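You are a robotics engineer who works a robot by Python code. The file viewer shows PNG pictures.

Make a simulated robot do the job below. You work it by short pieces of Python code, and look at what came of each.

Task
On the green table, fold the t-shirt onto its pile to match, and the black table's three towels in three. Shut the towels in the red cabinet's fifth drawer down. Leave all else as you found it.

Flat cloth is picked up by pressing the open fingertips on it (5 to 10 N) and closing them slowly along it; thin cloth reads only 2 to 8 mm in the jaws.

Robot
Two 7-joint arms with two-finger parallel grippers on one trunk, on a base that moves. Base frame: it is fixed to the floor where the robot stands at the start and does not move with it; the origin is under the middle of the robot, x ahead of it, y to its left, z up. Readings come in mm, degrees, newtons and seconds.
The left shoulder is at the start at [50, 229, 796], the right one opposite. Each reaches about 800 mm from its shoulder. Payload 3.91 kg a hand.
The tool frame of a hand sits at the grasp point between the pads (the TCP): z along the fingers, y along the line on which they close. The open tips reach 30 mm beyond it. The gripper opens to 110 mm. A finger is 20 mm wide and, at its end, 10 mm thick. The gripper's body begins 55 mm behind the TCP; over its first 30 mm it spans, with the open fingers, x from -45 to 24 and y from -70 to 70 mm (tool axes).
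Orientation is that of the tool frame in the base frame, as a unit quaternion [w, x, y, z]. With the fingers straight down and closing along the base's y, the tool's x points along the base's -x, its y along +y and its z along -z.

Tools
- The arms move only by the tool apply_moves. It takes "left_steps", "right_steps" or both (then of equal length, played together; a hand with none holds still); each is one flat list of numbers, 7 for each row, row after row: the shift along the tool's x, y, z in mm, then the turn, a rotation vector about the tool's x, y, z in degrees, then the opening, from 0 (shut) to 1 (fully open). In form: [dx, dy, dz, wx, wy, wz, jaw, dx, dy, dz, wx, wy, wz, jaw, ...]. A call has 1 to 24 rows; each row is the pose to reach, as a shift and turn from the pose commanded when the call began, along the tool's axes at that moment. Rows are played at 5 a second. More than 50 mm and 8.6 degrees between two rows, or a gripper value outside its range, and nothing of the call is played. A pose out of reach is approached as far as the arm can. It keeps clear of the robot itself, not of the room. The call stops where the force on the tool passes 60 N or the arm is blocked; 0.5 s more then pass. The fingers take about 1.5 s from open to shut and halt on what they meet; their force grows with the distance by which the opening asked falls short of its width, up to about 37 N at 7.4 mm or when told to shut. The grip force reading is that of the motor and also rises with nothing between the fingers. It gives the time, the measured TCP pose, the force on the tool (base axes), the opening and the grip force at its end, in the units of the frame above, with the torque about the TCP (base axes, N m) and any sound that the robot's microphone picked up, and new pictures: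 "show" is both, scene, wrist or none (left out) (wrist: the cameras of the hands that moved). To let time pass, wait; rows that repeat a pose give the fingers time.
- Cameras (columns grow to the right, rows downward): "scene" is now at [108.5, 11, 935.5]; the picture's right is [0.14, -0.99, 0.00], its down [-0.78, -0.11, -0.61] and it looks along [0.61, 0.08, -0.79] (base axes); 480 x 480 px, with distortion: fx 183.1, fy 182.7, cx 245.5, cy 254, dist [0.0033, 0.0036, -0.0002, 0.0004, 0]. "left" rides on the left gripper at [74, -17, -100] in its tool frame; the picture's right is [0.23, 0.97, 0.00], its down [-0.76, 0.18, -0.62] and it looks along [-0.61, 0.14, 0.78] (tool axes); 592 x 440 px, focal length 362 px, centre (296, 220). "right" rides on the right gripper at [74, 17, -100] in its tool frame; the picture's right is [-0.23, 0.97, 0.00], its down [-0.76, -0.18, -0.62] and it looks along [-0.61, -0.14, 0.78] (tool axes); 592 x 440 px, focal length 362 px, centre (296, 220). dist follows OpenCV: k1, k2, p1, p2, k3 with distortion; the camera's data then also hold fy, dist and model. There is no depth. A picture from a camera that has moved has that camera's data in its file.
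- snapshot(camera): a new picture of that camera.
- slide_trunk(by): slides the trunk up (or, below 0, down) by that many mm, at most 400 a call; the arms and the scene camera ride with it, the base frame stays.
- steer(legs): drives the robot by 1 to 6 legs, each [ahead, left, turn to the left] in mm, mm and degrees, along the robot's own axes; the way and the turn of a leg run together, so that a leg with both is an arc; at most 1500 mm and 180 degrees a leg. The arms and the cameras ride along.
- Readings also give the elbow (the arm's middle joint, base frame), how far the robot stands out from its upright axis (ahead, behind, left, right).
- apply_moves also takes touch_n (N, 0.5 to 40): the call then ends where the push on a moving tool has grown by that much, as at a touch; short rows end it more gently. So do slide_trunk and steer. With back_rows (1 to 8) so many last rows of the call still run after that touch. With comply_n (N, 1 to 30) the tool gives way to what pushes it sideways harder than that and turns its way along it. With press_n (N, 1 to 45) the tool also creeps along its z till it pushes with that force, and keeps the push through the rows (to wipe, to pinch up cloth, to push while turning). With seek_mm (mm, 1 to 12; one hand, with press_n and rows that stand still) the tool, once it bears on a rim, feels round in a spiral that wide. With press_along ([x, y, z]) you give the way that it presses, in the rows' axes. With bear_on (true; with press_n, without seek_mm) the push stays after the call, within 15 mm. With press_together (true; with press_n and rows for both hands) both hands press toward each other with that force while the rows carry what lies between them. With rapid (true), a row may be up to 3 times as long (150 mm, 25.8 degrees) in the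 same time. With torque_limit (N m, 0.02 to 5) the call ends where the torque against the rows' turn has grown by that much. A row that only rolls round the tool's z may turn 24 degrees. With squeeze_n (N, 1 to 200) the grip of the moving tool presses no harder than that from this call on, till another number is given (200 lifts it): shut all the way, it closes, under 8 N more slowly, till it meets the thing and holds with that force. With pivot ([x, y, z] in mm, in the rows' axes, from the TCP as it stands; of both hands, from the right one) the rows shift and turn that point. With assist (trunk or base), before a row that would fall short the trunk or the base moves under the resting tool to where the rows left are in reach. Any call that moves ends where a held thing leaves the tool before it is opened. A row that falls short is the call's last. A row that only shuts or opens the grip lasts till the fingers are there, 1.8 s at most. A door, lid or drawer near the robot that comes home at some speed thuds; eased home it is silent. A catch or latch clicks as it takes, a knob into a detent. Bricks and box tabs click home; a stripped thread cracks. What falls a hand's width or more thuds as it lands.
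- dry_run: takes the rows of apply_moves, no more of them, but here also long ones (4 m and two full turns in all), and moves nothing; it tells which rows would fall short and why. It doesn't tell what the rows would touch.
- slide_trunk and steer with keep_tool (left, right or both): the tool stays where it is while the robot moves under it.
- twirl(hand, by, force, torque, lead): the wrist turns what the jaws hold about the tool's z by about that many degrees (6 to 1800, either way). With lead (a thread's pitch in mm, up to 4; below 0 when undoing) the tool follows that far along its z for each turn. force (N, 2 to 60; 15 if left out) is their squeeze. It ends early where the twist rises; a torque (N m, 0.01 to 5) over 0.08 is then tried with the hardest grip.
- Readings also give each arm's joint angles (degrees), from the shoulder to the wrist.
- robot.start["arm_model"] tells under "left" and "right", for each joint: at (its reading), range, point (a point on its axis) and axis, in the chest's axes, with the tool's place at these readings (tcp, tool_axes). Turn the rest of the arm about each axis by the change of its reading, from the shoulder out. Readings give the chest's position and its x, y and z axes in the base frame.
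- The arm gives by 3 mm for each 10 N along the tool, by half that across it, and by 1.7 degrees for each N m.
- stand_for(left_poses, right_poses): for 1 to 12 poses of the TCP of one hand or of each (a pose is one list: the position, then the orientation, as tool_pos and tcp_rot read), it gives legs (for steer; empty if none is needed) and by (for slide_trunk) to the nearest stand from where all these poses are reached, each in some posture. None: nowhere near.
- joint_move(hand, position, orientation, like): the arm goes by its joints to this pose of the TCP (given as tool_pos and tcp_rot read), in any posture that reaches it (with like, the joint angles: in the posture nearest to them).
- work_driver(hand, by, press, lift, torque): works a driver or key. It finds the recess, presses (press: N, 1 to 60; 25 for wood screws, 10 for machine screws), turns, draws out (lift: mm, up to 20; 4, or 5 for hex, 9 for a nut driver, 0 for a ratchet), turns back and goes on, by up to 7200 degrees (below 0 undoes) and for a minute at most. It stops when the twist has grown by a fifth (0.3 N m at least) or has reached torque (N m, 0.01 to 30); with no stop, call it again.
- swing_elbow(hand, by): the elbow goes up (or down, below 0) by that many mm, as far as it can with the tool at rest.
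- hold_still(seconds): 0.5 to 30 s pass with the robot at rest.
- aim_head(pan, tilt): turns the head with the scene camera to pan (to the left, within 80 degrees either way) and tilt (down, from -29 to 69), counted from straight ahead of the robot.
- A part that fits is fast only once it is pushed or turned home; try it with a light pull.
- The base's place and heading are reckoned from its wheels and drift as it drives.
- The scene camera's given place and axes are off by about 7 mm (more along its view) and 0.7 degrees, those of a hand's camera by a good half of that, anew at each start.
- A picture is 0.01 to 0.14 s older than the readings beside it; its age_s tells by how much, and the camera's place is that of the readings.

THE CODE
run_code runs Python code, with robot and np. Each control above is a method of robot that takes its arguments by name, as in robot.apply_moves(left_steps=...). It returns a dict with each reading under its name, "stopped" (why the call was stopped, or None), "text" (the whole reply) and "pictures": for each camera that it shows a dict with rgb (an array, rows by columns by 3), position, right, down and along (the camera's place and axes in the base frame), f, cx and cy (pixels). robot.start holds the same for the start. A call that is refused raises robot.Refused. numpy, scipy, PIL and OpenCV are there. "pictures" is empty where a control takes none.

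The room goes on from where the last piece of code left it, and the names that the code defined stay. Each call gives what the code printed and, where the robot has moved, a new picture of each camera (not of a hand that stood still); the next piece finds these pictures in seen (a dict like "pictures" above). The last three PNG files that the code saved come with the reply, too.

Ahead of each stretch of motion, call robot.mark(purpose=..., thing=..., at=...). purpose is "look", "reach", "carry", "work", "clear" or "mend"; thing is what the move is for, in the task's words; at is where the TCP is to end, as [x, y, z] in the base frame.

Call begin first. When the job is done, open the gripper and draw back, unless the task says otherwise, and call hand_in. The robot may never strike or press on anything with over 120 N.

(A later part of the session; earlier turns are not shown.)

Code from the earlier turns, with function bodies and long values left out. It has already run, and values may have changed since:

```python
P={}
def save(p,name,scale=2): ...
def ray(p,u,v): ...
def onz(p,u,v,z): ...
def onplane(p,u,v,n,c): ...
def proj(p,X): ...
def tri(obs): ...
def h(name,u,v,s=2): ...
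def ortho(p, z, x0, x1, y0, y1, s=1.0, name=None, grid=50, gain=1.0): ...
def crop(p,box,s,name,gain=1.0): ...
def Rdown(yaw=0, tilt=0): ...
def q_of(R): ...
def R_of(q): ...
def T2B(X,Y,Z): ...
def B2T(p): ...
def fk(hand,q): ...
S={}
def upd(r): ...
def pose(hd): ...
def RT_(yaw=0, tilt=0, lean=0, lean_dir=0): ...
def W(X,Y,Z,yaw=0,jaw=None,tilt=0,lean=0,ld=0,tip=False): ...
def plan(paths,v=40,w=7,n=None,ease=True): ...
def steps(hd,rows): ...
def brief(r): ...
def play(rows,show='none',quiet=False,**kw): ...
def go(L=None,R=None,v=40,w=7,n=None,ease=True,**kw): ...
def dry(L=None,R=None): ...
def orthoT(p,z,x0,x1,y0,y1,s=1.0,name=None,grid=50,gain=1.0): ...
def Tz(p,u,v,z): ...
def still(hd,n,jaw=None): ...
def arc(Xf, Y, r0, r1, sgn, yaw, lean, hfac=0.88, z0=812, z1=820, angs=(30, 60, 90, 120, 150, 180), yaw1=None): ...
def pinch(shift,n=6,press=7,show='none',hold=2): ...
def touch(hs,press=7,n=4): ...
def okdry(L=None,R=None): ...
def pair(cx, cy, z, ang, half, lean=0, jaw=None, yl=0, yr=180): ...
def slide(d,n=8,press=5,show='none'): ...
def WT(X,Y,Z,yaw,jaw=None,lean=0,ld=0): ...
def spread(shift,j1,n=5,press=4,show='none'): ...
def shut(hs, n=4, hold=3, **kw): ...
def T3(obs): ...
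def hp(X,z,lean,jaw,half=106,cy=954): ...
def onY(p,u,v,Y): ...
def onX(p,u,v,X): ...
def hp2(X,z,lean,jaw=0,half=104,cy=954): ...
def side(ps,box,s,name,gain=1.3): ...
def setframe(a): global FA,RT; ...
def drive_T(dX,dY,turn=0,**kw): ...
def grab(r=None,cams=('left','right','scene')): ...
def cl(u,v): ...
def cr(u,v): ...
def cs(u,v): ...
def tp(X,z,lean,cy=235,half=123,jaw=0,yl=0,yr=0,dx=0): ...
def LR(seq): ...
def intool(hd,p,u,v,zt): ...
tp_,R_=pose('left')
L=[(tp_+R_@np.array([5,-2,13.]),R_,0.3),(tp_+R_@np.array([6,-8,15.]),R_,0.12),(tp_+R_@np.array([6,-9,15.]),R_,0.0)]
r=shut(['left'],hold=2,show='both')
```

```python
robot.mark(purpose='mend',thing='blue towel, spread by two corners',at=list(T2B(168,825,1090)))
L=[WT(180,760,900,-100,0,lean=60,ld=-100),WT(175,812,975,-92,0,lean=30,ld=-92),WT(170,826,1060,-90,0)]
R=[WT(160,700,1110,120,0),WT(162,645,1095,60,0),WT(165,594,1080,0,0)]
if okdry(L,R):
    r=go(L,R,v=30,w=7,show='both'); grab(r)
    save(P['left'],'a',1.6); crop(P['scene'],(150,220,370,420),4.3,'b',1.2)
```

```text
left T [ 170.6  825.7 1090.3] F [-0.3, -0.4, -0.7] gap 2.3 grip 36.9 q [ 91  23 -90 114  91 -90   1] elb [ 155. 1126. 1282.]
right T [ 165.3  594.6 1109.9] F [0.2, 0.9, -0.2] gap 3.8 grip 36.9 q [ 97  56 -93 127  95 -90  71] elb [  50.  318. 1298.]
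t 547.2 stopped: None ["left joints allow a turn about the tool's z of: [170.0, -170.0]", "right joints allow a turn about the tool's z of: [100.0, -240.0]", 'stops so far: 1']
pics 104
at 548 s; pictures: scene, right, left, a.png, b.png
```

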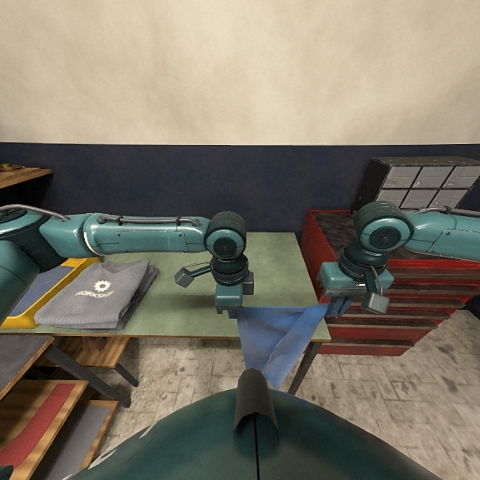

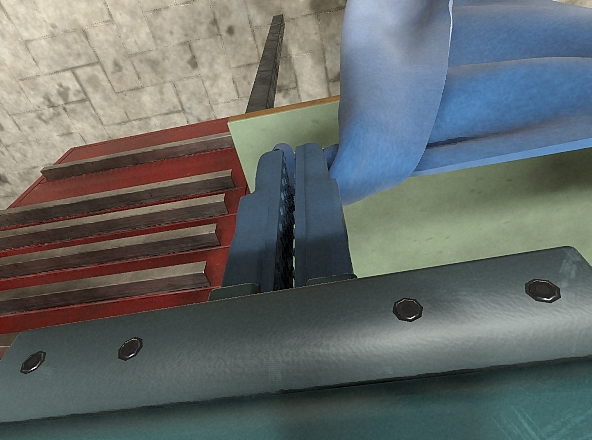

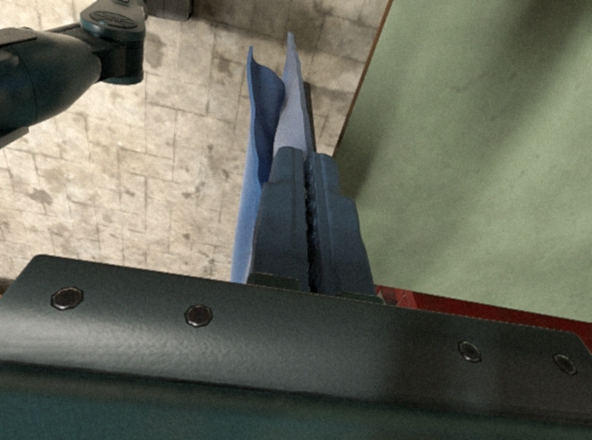

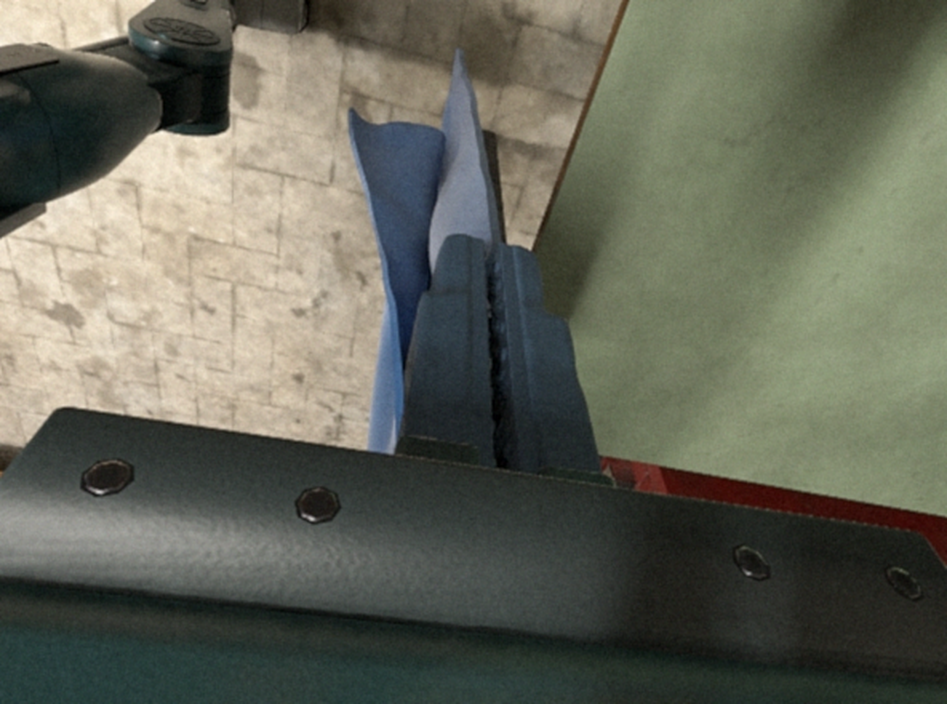

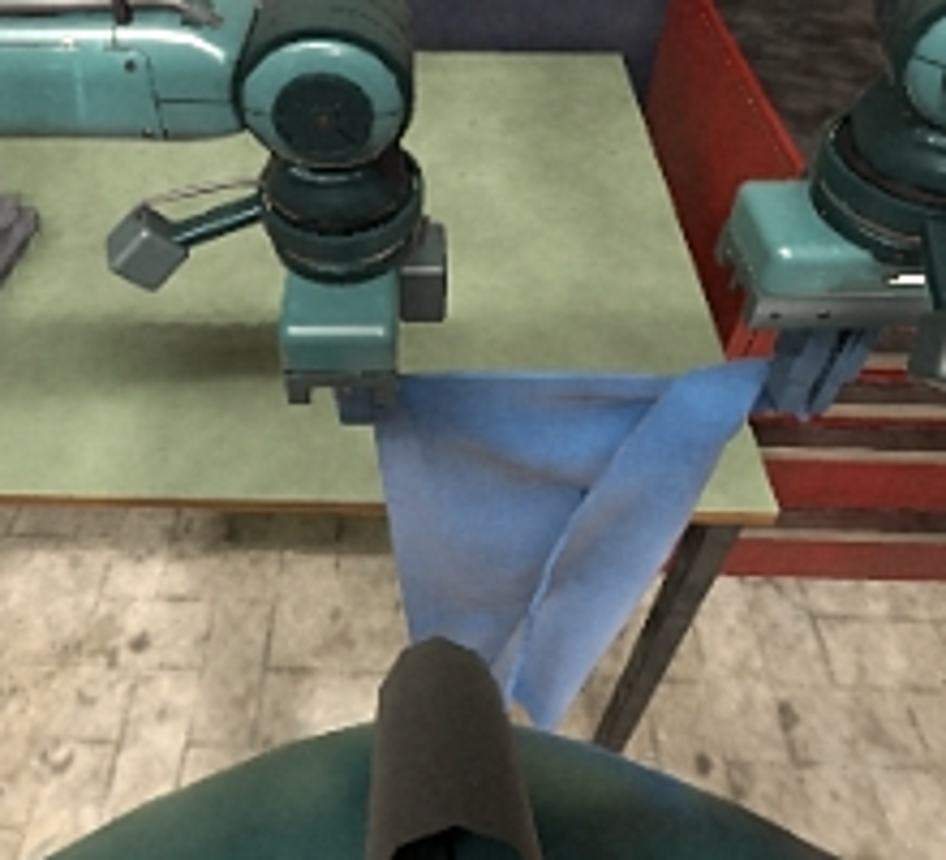

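```python
robot.mark(purpose='mend',thing='blue towel, unwind the right corner',at=list(T2B(165,598,1110)))
R=[WT(165,600,1080,70,0),WT(165,600,1080,140,0)]
if okdry(None,R):
    r=go(None,R+[WT(165,597,1080,205,0)],w=7.5)
    r=upd(robot.hold_still(seconds=0.8)); grab()
    save(P['left'],'a',1.6); crop(P['scene'],(150,220,370,420),4.3,'b',1.2)
```

```text
left T [ 170.7  825.8 1090.2] F [-0.5, 0.2, -0.5] gap 2.3 grip 37.3 q [ 91  23 -90 114  91 -90   1] elb [ 155. 1127. 1281.]
right T [ 165.8  596.7 1110.7] F [0.0, 0.0, -0.4] gap 3.8 grip 36.8 q [  94   56  -89  127   95  -92 -134] elb [  53.  320. 1289.]
t 554.4 stopped: None ["right joints allow a turn about the tool's z of: [300.0, -30.0]", 'stops so far: 1']
pics 105
at 556 s; pictures: scene, right, a.png, b.png
```

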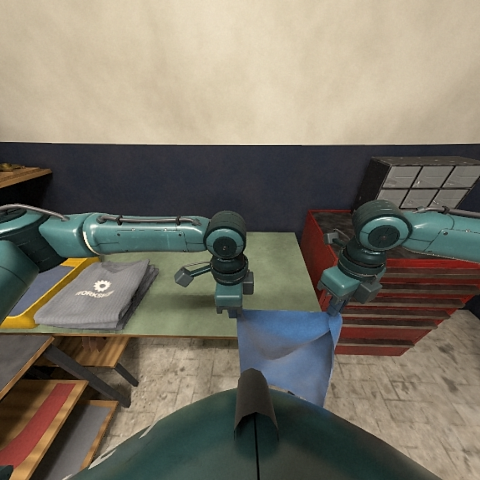

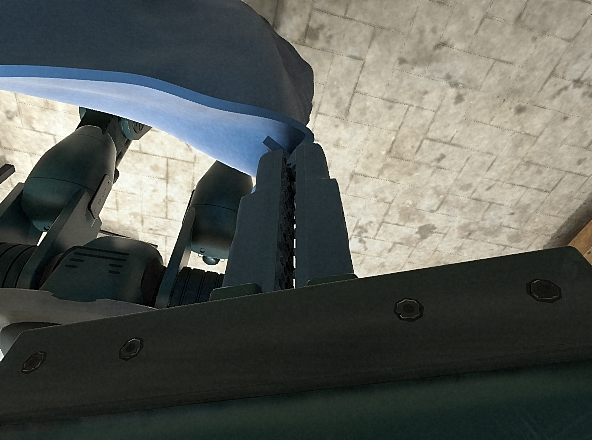

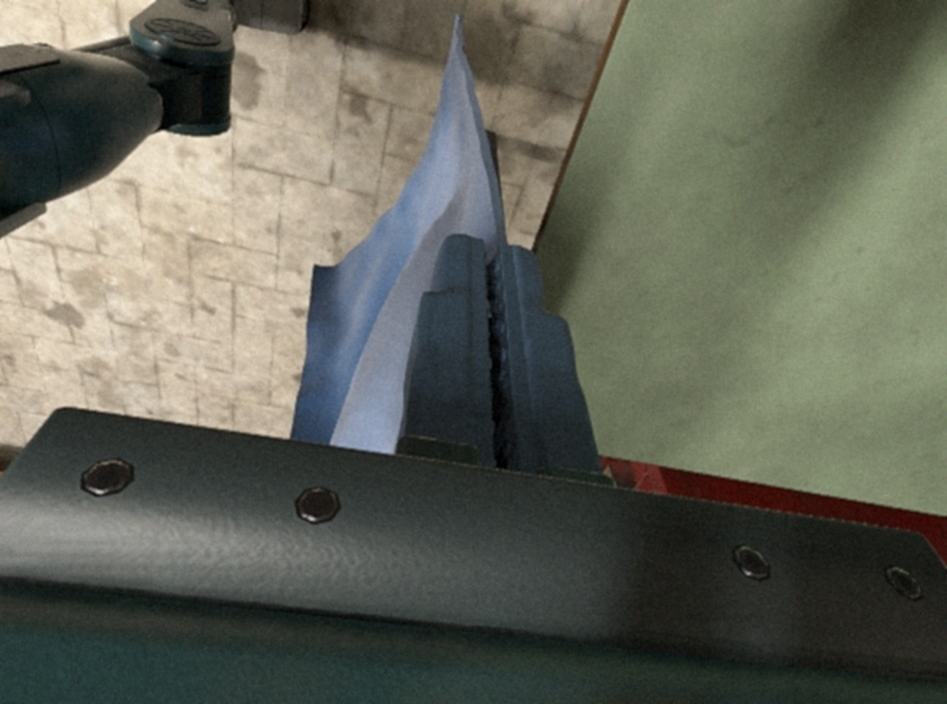

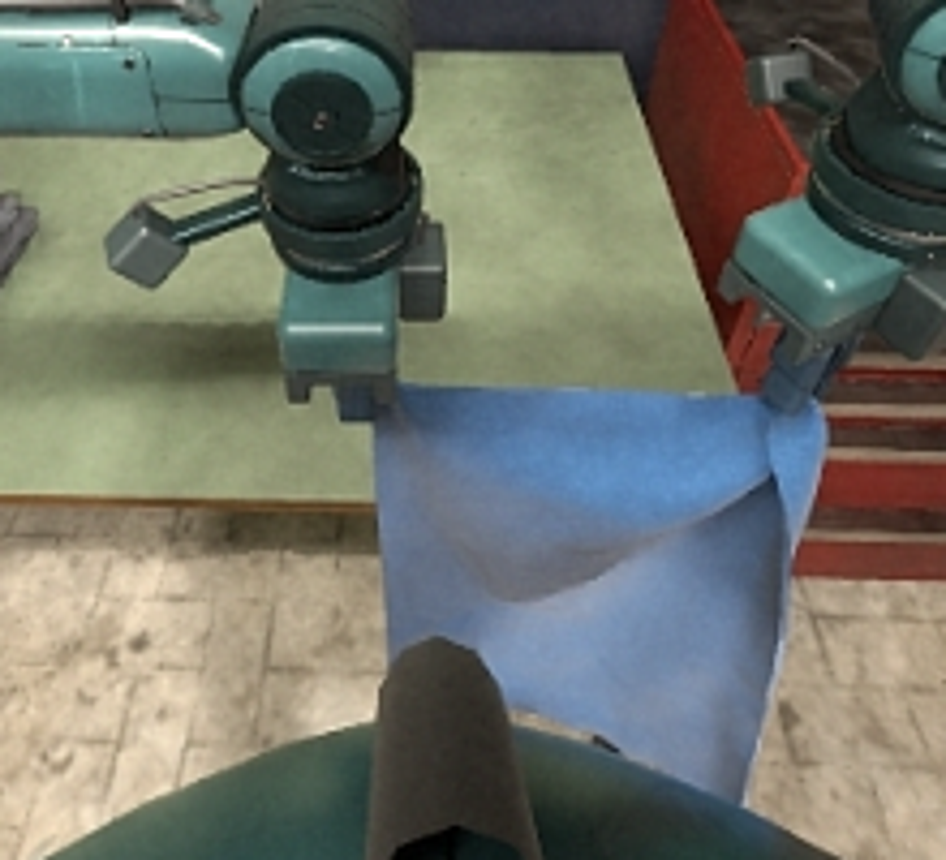

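```python
robot.mark(purpose='carry',thing='blue towel, lay it flat on the green table',at=list(T2B(700,830,880)))
r=upd(robot.slide_trunk(by=-90)); brief(r)
def tb(X,z,lean,jaw=0,yL=828,yR=590,yaw=200):
    return (WT(X,yL,z,-90,jaw,lean=lean),WT(X+8,yR,z+8,yaw,jaw,lean=lean))
r=drive_T(265,0,0); grab(r); save(P['scene'],'a',2)
print(okdry(*LR([tb(560,930,15),tb(770,840,32,yaw=185)])))
```

```text
left T [ 170.5  825.6 1000.4] F [-0.3, 0.2, -0.5] gap 2.3 grip 37.4 q [ 91  23 -90 114  91 -90   1] elb [ 155. 1127. 1193.]
right T [ 165.6  596.9 1021. ] F [0.1, -0.1, -0.3] gap 3.8 grip 37.1 q [  94   56  -89  127   94  -92 -134] elb [  53.  319. 1200.]
t 557.7 stopped: None ['stops so far: 1']
left T [433.7 826.2 999.7] F [-0.1, 0.2, -0.3] gap 2.3 grip 37.4 q [ 91  23 -91 114  91 -89   1] elb [ 417. 1126. 1192.]
right T [ 428.7  597.2 1020.2] F [0.1, 0.0, -0.1] gap 3.8 grip 37.3 q [  94   56  -89  127   94  -92 -134] elb [ 315.  320. 1200.]
t 560.0 stopped: None ['stops so far: 1']
base [  77.9  792.1 1187.6] heading -0.2999999999999998 [450.0, 300.0, 390.0, 530.0]
pics 106
True
at 561 s; pictures: scene, right, left, a.png
```

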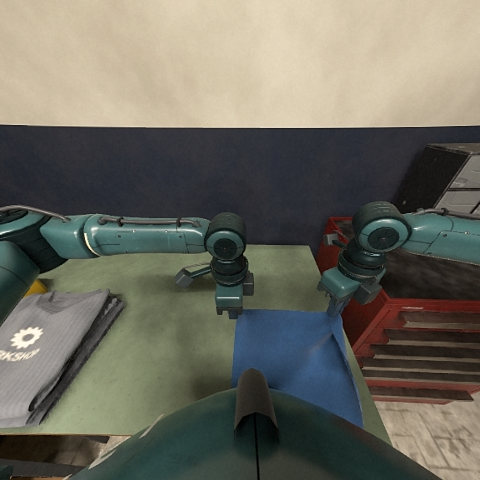

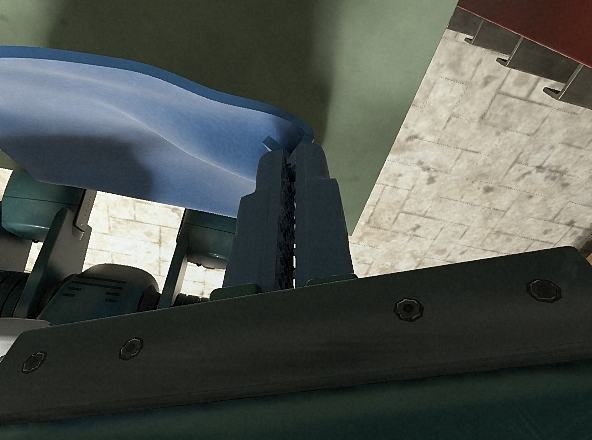

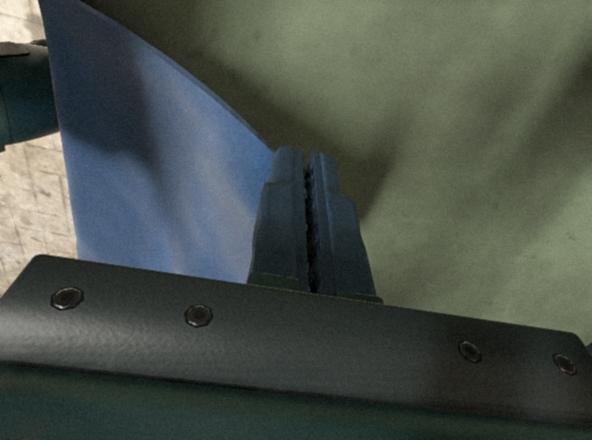

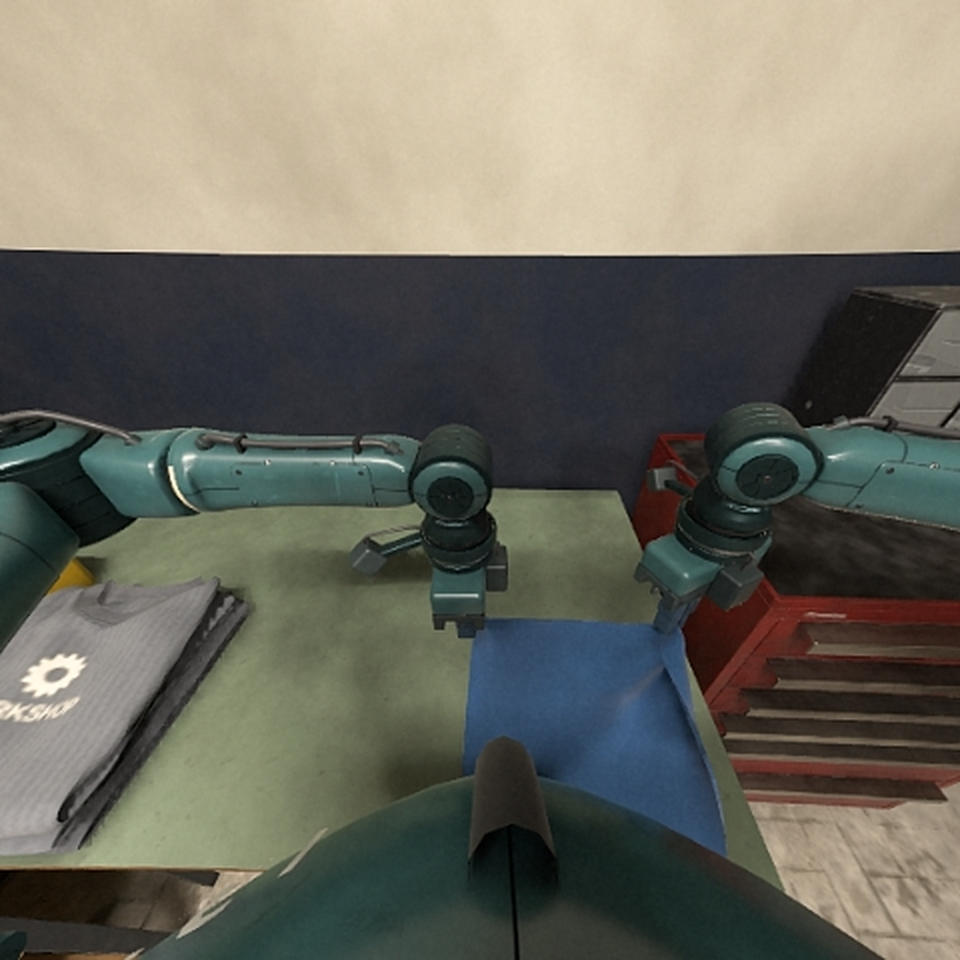

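```python
seq=[tb(560,925,12,yL=850,yR=614),tb(690,870,24,yL=855,yR=617,yaw=195),tb(755,840,30,yL=855,yR=617,yaw=190)]
if okdry(*LR(seq)):
    r=go(*LR(seq),v=28,show='both'); grab(r)
    orthoT(P['scene'],812,220,900,450,1000,1.4,'a',50,1.2); orthoT(P['right'],803,200,850,450,1000,1.4,'b',50,1.3)
```

```text
left T [740.5 854.5 866.6] F [-0.2, 1.1, -1.1] gap 2.3 grip 36.9 q [ 77   7 -98  50  61 -55 -34] elb [ 426. 1042. 1115.]
right T [748.  617.3 875.2] F [0.0, -0.2, 0.1] gap 3.8 grip 36.9 q [  76   24  -94   59   61  -53 -143] elb [ 409.  459. 1116.]
t 566.0 stopped: None ["left joints allow a turn about the tool's z of: [140.0, -250.0]", "right joints allow a turn about the tool's z of: [360.0, -30.0]", 'stops so far: 1']
pics 107
at 566 s; pictures: scene, right, left, a.png, b.png
```

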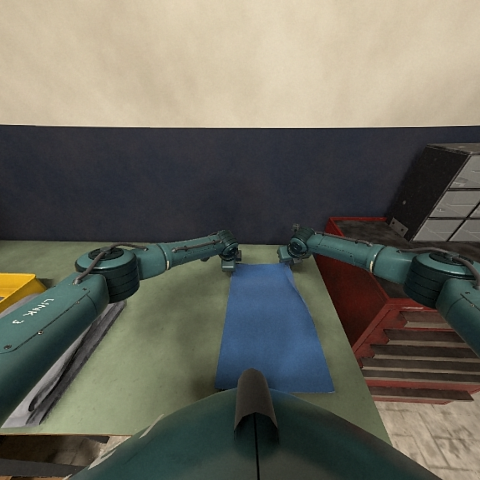

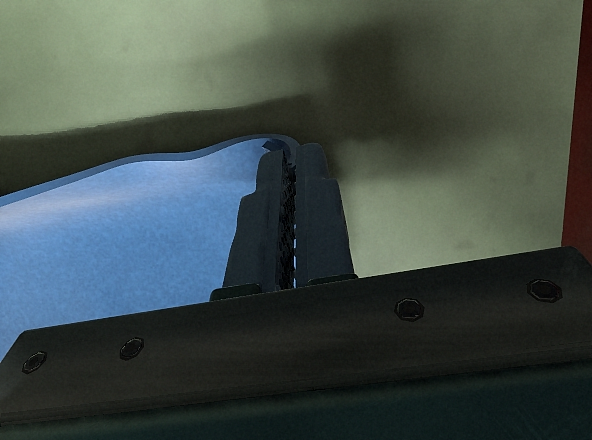

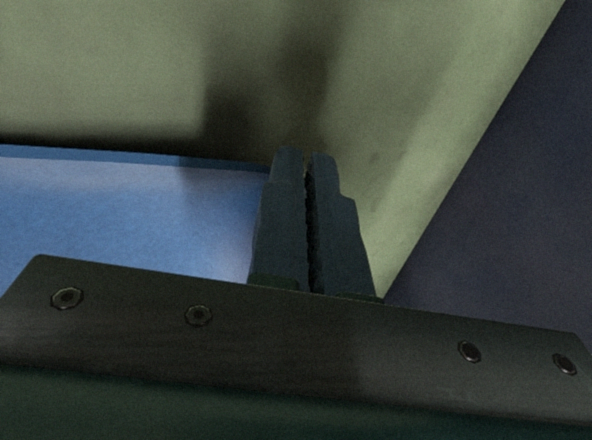

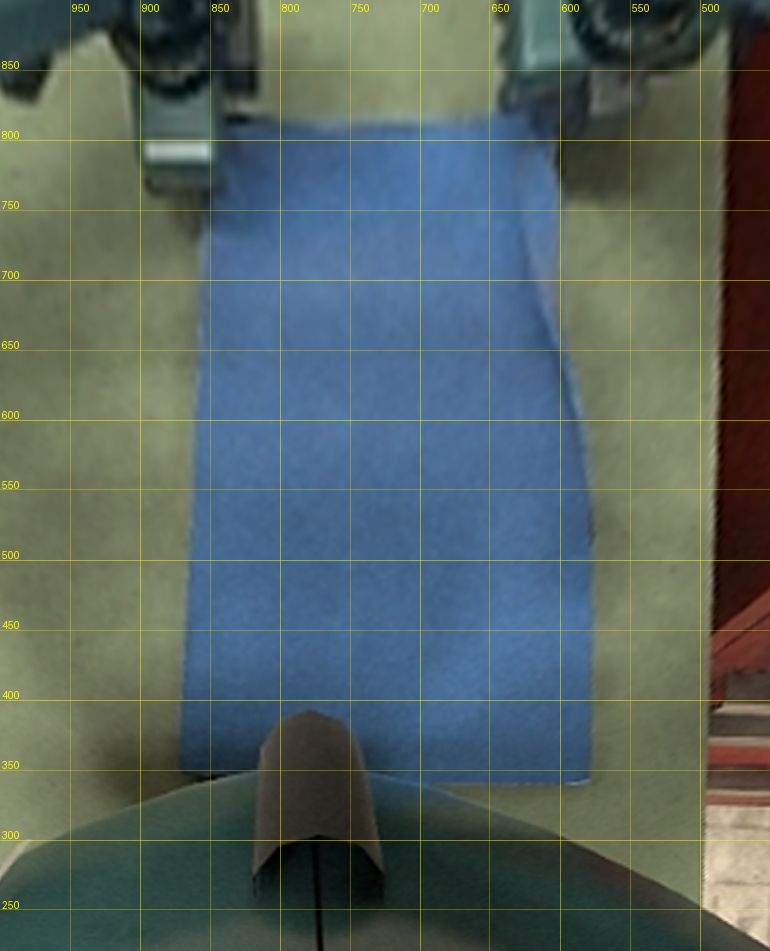

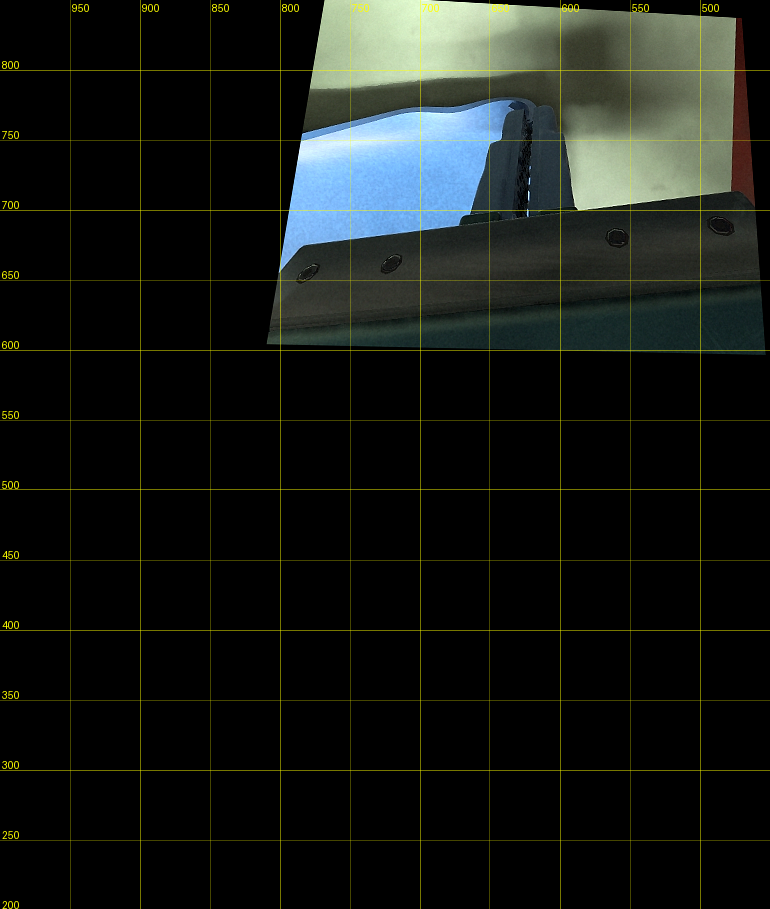

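```python
robot.mark(purpose='mend',thing='blue towel, uncurl the far right corner',at=list(T2B(745,600,900)))
L=[WT(757,856,826,-90,0,lean=30),WT(757,856,826,-90,0,lean=30),WT(757,856,826,-90,0,lean=30)]
R=[WT(762,612,822,188,0.3,lean=30),WT(762,580,822,182,0.36,lean=30),WT(755,600,868,180,0.4,lean=30)]
if okdry(L,R):
    r=go(L,R,v=18,show='both'); grab(r)
    orthoT(P['scene'],812,220,900,450,1000,1.4,'a',50,1.2); orthoT(P['right'],803,660,840,520,720,4,'b',10,1.3)
```

```text
left T [741.6 856.  851.9] F [-0.2, 0.9, -1.1] gap 2.3 grip 37.0 q [ 75   6 -99  48  60 -53 -34] elb [ 424. 1038. 1106.]
right T [740.  600.6 894.5] F [0.0, -0.1, 0.0] gap 42.6 grip 0.2 q [  78   28  -92   65   62  -55 -133] elb [ 401.  437. 1125.]
t 568.5 stopped: None ["left joints allow a turn about the tool's z of: [140.0, -250.0]", "right joints allow a turn about the tool's z of: [360.0, -40.0]", 'stops so far: 1']
pics 108
at 568 s; pictures: scene, right, left, a.png, b.png
```

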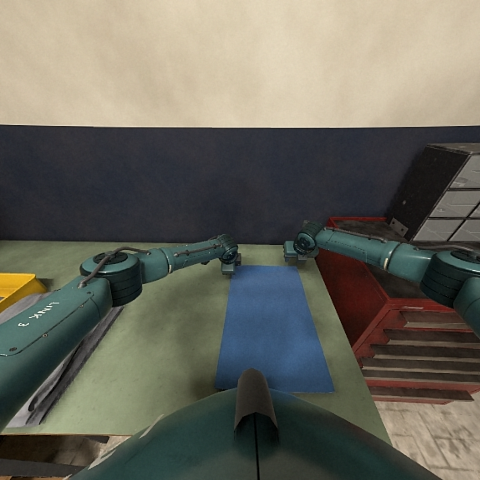

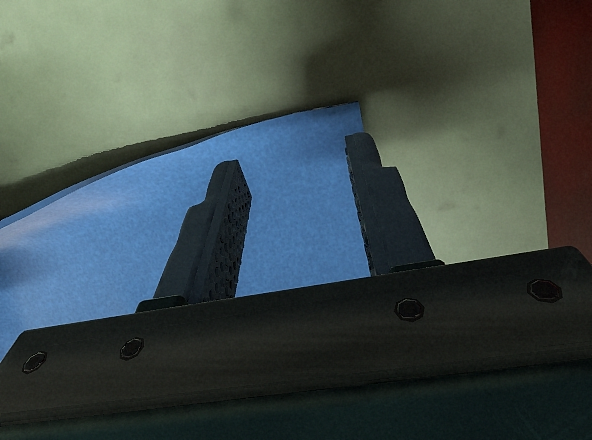

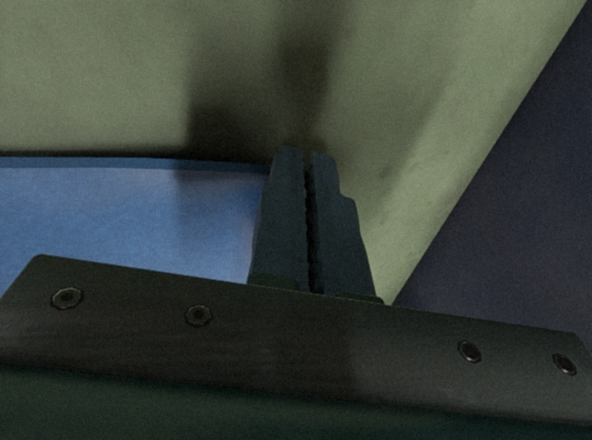

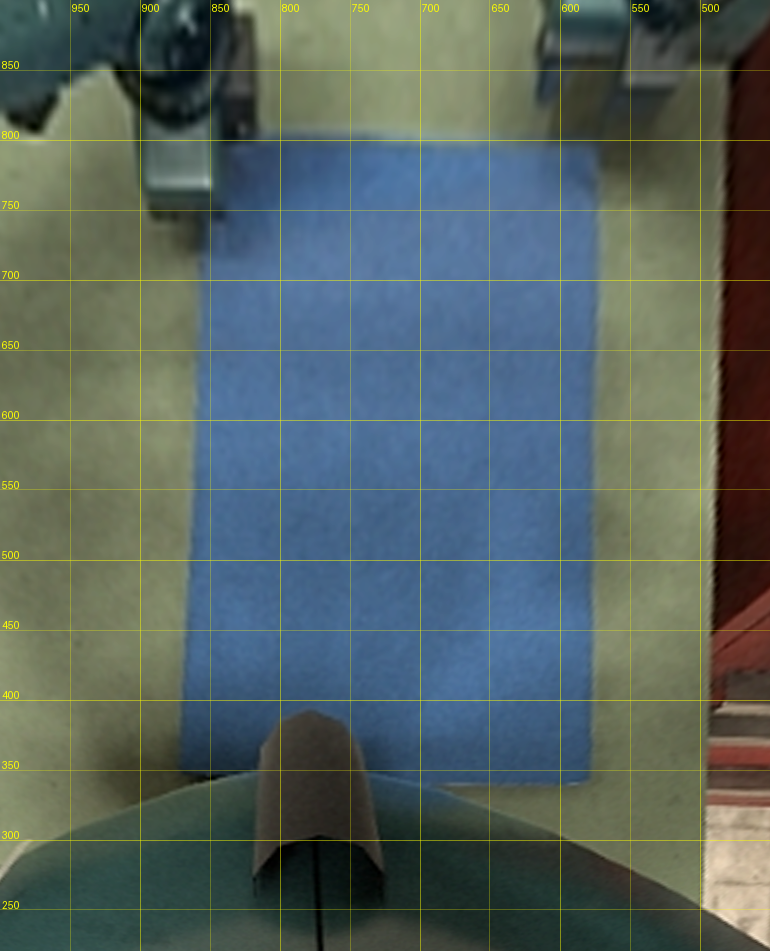

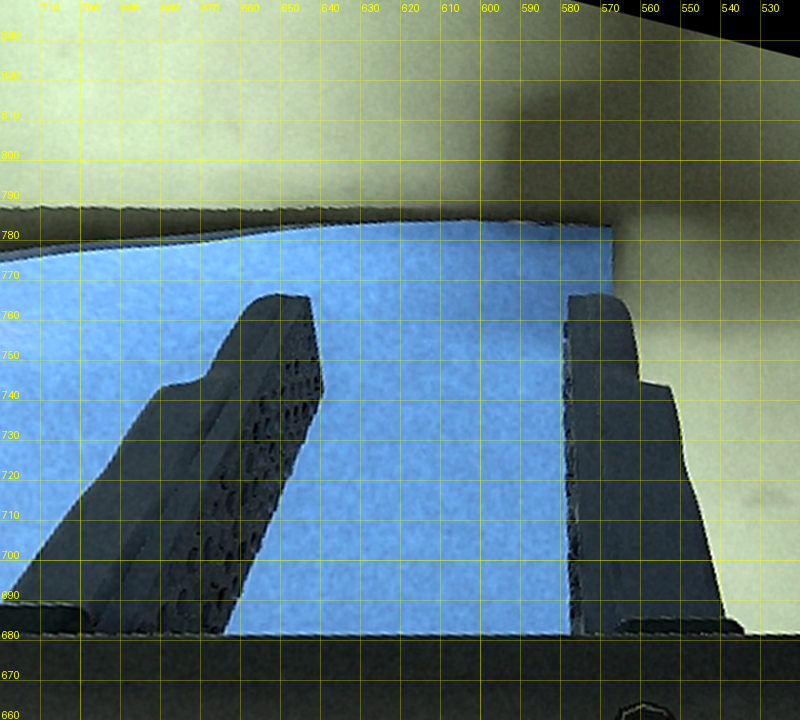

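```python
def nip(hs,n=8,press=8,nt=5):
    touch(hs,press=press,n=nt)
    r=shut(hs,n=n,hold=2,press_n=press)
    return all(S[hd+'_finger_gap']>1.2 for hd in hs)
robot.mark(purpose='reach',thing='blue towel, far right corner',at=list(T2B(770,598,833)))
R=[WT(784,598,811,180,0.38,lean=30)]
if okdry(None,R):
    go(None,R,v=25); print(nip(['right']))
```

```text
left T [741.6 856.  851.8] F [-0.1, 0.8, -1.1] gap 2.3 grip 37.2 q [ 75   6 -99  48  60 -53 -34] elb [ 424. 1038. 1106.]
right T [769.6 597.1 835.7] F [0.1, -0.2, 0.1] gap 42.6 grip 0.0 q [  72   18  -91   44   65  -47 -144] elb [ 410.  487. 1092.]
t 569.9 stopped: None ["right joints allow a turn about the tool's z of: [350.0, -30.0]", 'stops so far: 1']
left T [741.1 856.3 852.3] F [0.1, 1.0, -1.2] gap 2.3 grip 36.5 q [ 75   6 -99  48  60 -53 -34] elb [ 424. 1038. 1106.]
right T [773.7 597.6 831.5] F [-1.9, 0.5, 6.0] gap 42.2 grip 0.2 q [  71   16  -90   40   66  -46 -147] elb [ 411.  496. 1089.]
t 571.0 stopped: None ["right joints allow a turn about the tool's z of: [340.0, -20.0]", 'stops so far: 1']
left T [741.2 855.4 852.2] F [0.1, -1.8, -1.5] gap 2.3 grip 36.8 q [ 75   6 -99  48  60 -53 -34] elb [ 424. 1038. 1106.]
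right T [775.8 599.5 831.3] F [0.2, 1.5, 8.0] gap 6.1 grip 5.3 q [  71   16  -90   38   66  -46 -148] elb [ 413.  501. 1088.]
t 573.4 stopped: None ["right joints allow a turn about the tool's z of: [340.0, -20.0]", 'stops so far: 1']
True
at 573 s; pictures: scene, right
```

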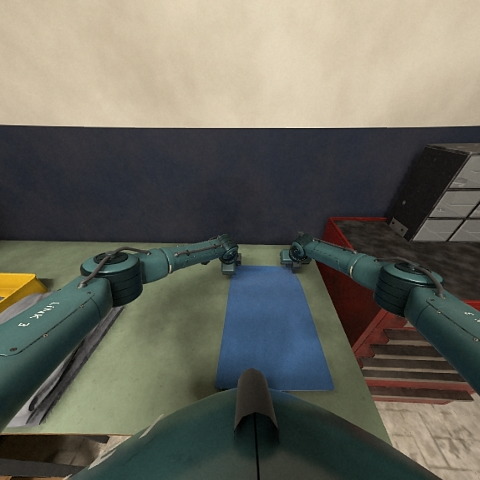

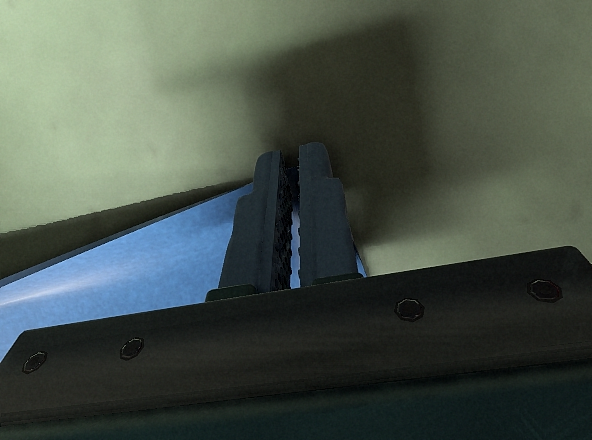

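```python
robot.mark(purpose='work',thing='blue towel, first fold',at=list(T2B(510,858,840)))
Rp=[(772,606,858,30),(700,609,922,32),(600,611,932,38),(545,612,902,42),(517,612,860,45),(503,612,822,45)]
Lp=[(765,855,850,30),(712,857,902,32),(615,859,912,38),(562,860,884,42),(538,861,845,45),(529,861,818,45)]
L=[WT(x,y,z,-90,0,lean=a) for x,y,z,a in Lp]; R=[WT(x,y,z,180,0,lean=a) for x,y,z,a in Rp]
if okdry(L,R):
    r=go(L,R,v=22,show='both'); grab(r)
    orthoT(P['scene'],818,220,900,450,1000,1.4,'a',50,1.2)
```

```text
left T [508.4 862.  838.7] F [0.0, 1.4, -1.3] gap 2.3 grip 37.1 q [  72   26 -114  114   14  -81   21] elb [ 396. 1140. 1089.]
right T [481.6 611.5 840.3] F [0.4, -0.1, 1.0] gap 3.4 grip 37.2 q [  60   52 -105  126    3  -73  -82] elb [ 301.  333. 1078.]
t 578.6 stopped: None ["left joints allow a turn about the tool's z of: [220.0, -220.0]", "right joints allow a turn about the tool's z of: [340.0, -120.0]", 'stops so far: 1']
pics 109
at 579 s; pictures: scene, right, left, a.png
```

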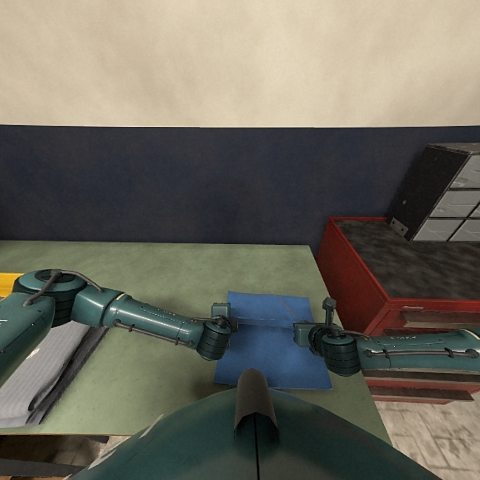

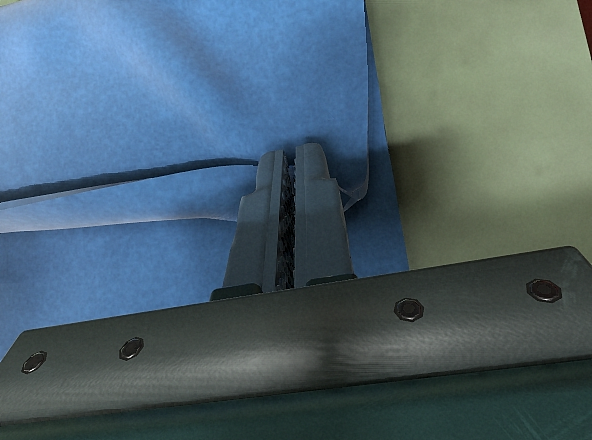

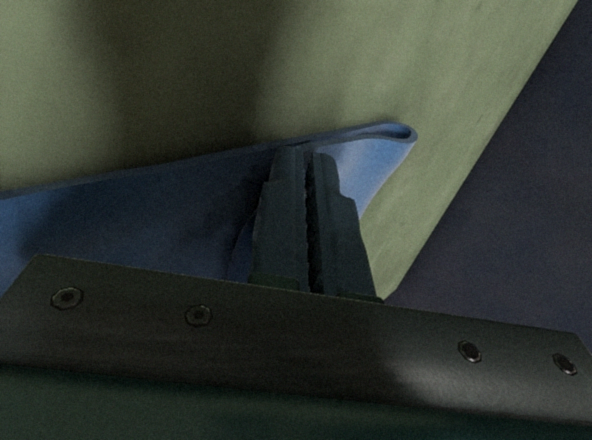

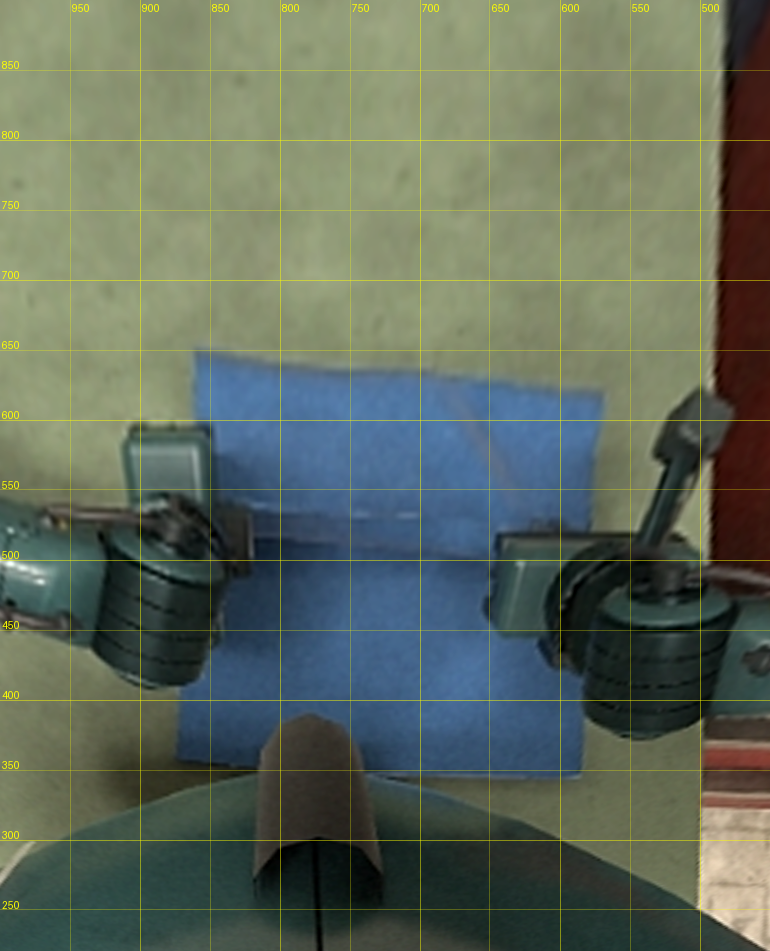

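```python
robot.mark(purpose='mend',thing='blue towel, first fold at the third',at=list(T2B(530,860,840)))
Rp=[(560,611,900,42),(640,610,938,36),(688,610,925,34),(630,611,922,38),(585,612,880,43),(560,612,824,48)]
Lp=[(570,860,880,42),(640,859,918,36),(685,858,910,34),(625,859,905,38),(578,860,868,43),(550,861,818,48)]
L=[WT(x,y,z,-90,0,lean=a) for x,y,z,a in Lp]; R=[WT(x,y,z,180,0,lean=a) for x,y,z,a in Rp]
if okdry(L,R):
    r=go(L,R,v=24,show='both'); grab(r)
    orthoT(P['scene'],818,220,900,450,1000,1.4,'a',50,1.2)
```

```text
left T [526.6 860.3 838.5] F [-0.1, 1.7, -1.8] gap 2.3 grip 36.9 q [  72   24 -114  111   12  -80   20] elb [ 397. 1134. 1087.]
right T [537.4 612.3 842.7] F [0.1, -0.2, 0.2] gap 3.4 grip 37.2 q [  61   49 -101  118    4  -68  -84] elb [ 315.  344. 1077.]
t 583.0 stopped: None ["left joints allow a turn about the tool's z of: [220.0, -220.0]", "right joints allow a turn about the tool's z of: [310.0, -120.0]", 'stops so far: 1']
pics 110
at 583 s; pictures: scene, right, left, a.png
```

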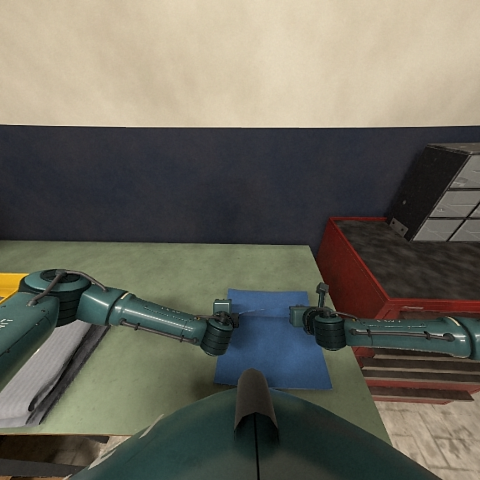

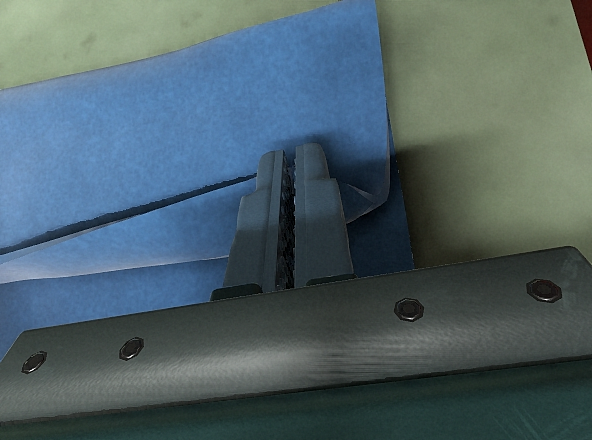

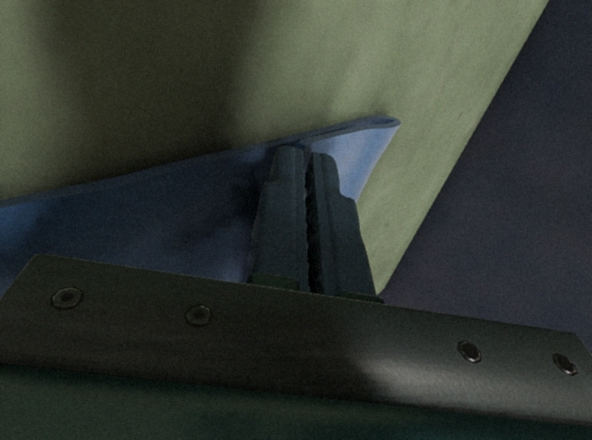

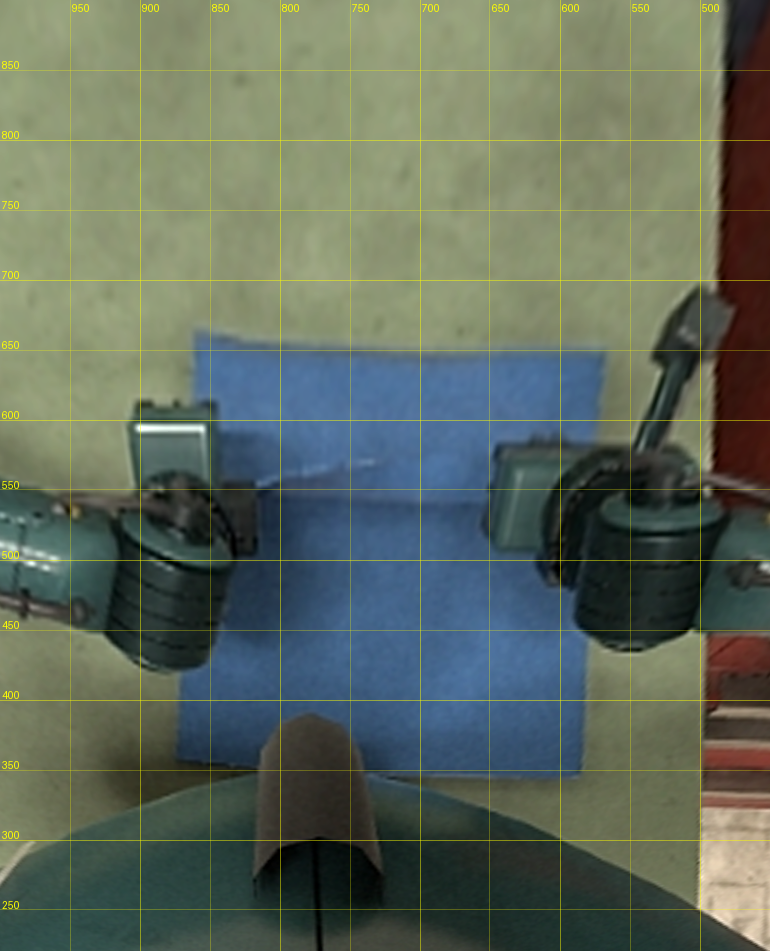

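```python
robot.mark(purpose='clear',thing='blue towel, first fold',at=list(T2B(370,860,900)))
L=[WT(546,861,829,-90,0.25,lean=46),WT(500,861,833,-90,0.3,lean=40),WT(440,860,865,-90,0.36,lean=22),WT(385,858,870,-90,0.38,lean=0)]
R=[WT(558,610,824,180,0.3,lean=46),WT(505,608,826,178,0.33,lean=40),WT(440,600,865,140,0.36,lean=22),WT(373,595,870,90,0.38,lean=0)]
if okdry(L,R):
    r=go(L,R,v=25,show='both'); grab(r)
    orthoT(P['scene'],818,220,900,450,1000,1.4,'a',50,1.2)
    orthoT(P['left'],803,280,560,700,920,3,'b',20,1.4); orthoT(P['right'],803,280,560,540,760,3,'c',20,1.2)
```

```text
left T [385.4 858.7 900.2] F [-0.2, 0.4, -0.1] gap 40.3 grip 0.0 q [ 76  30 -97 124  72 -85   6] elb [ 396. 1158. 1119.]
right T [372.9 594.8 900.7] F [0.0, -0.1, 0.2] gap 40.3 grip 0.1 q [ 58  59 -78 136  67 -90 -15] elb [ 278.  309. 1097.]
t 587.6 stopped: None ["left joints allow a turn about the tool's z of: [180.0, -180.0]", "right joints allow a turn about the tool's z of: [190.0, -160.0]", 'stops so far: 1']
pics 111
at 588 s; pictures: scene, right, left, a.png, b.png, c.png
```

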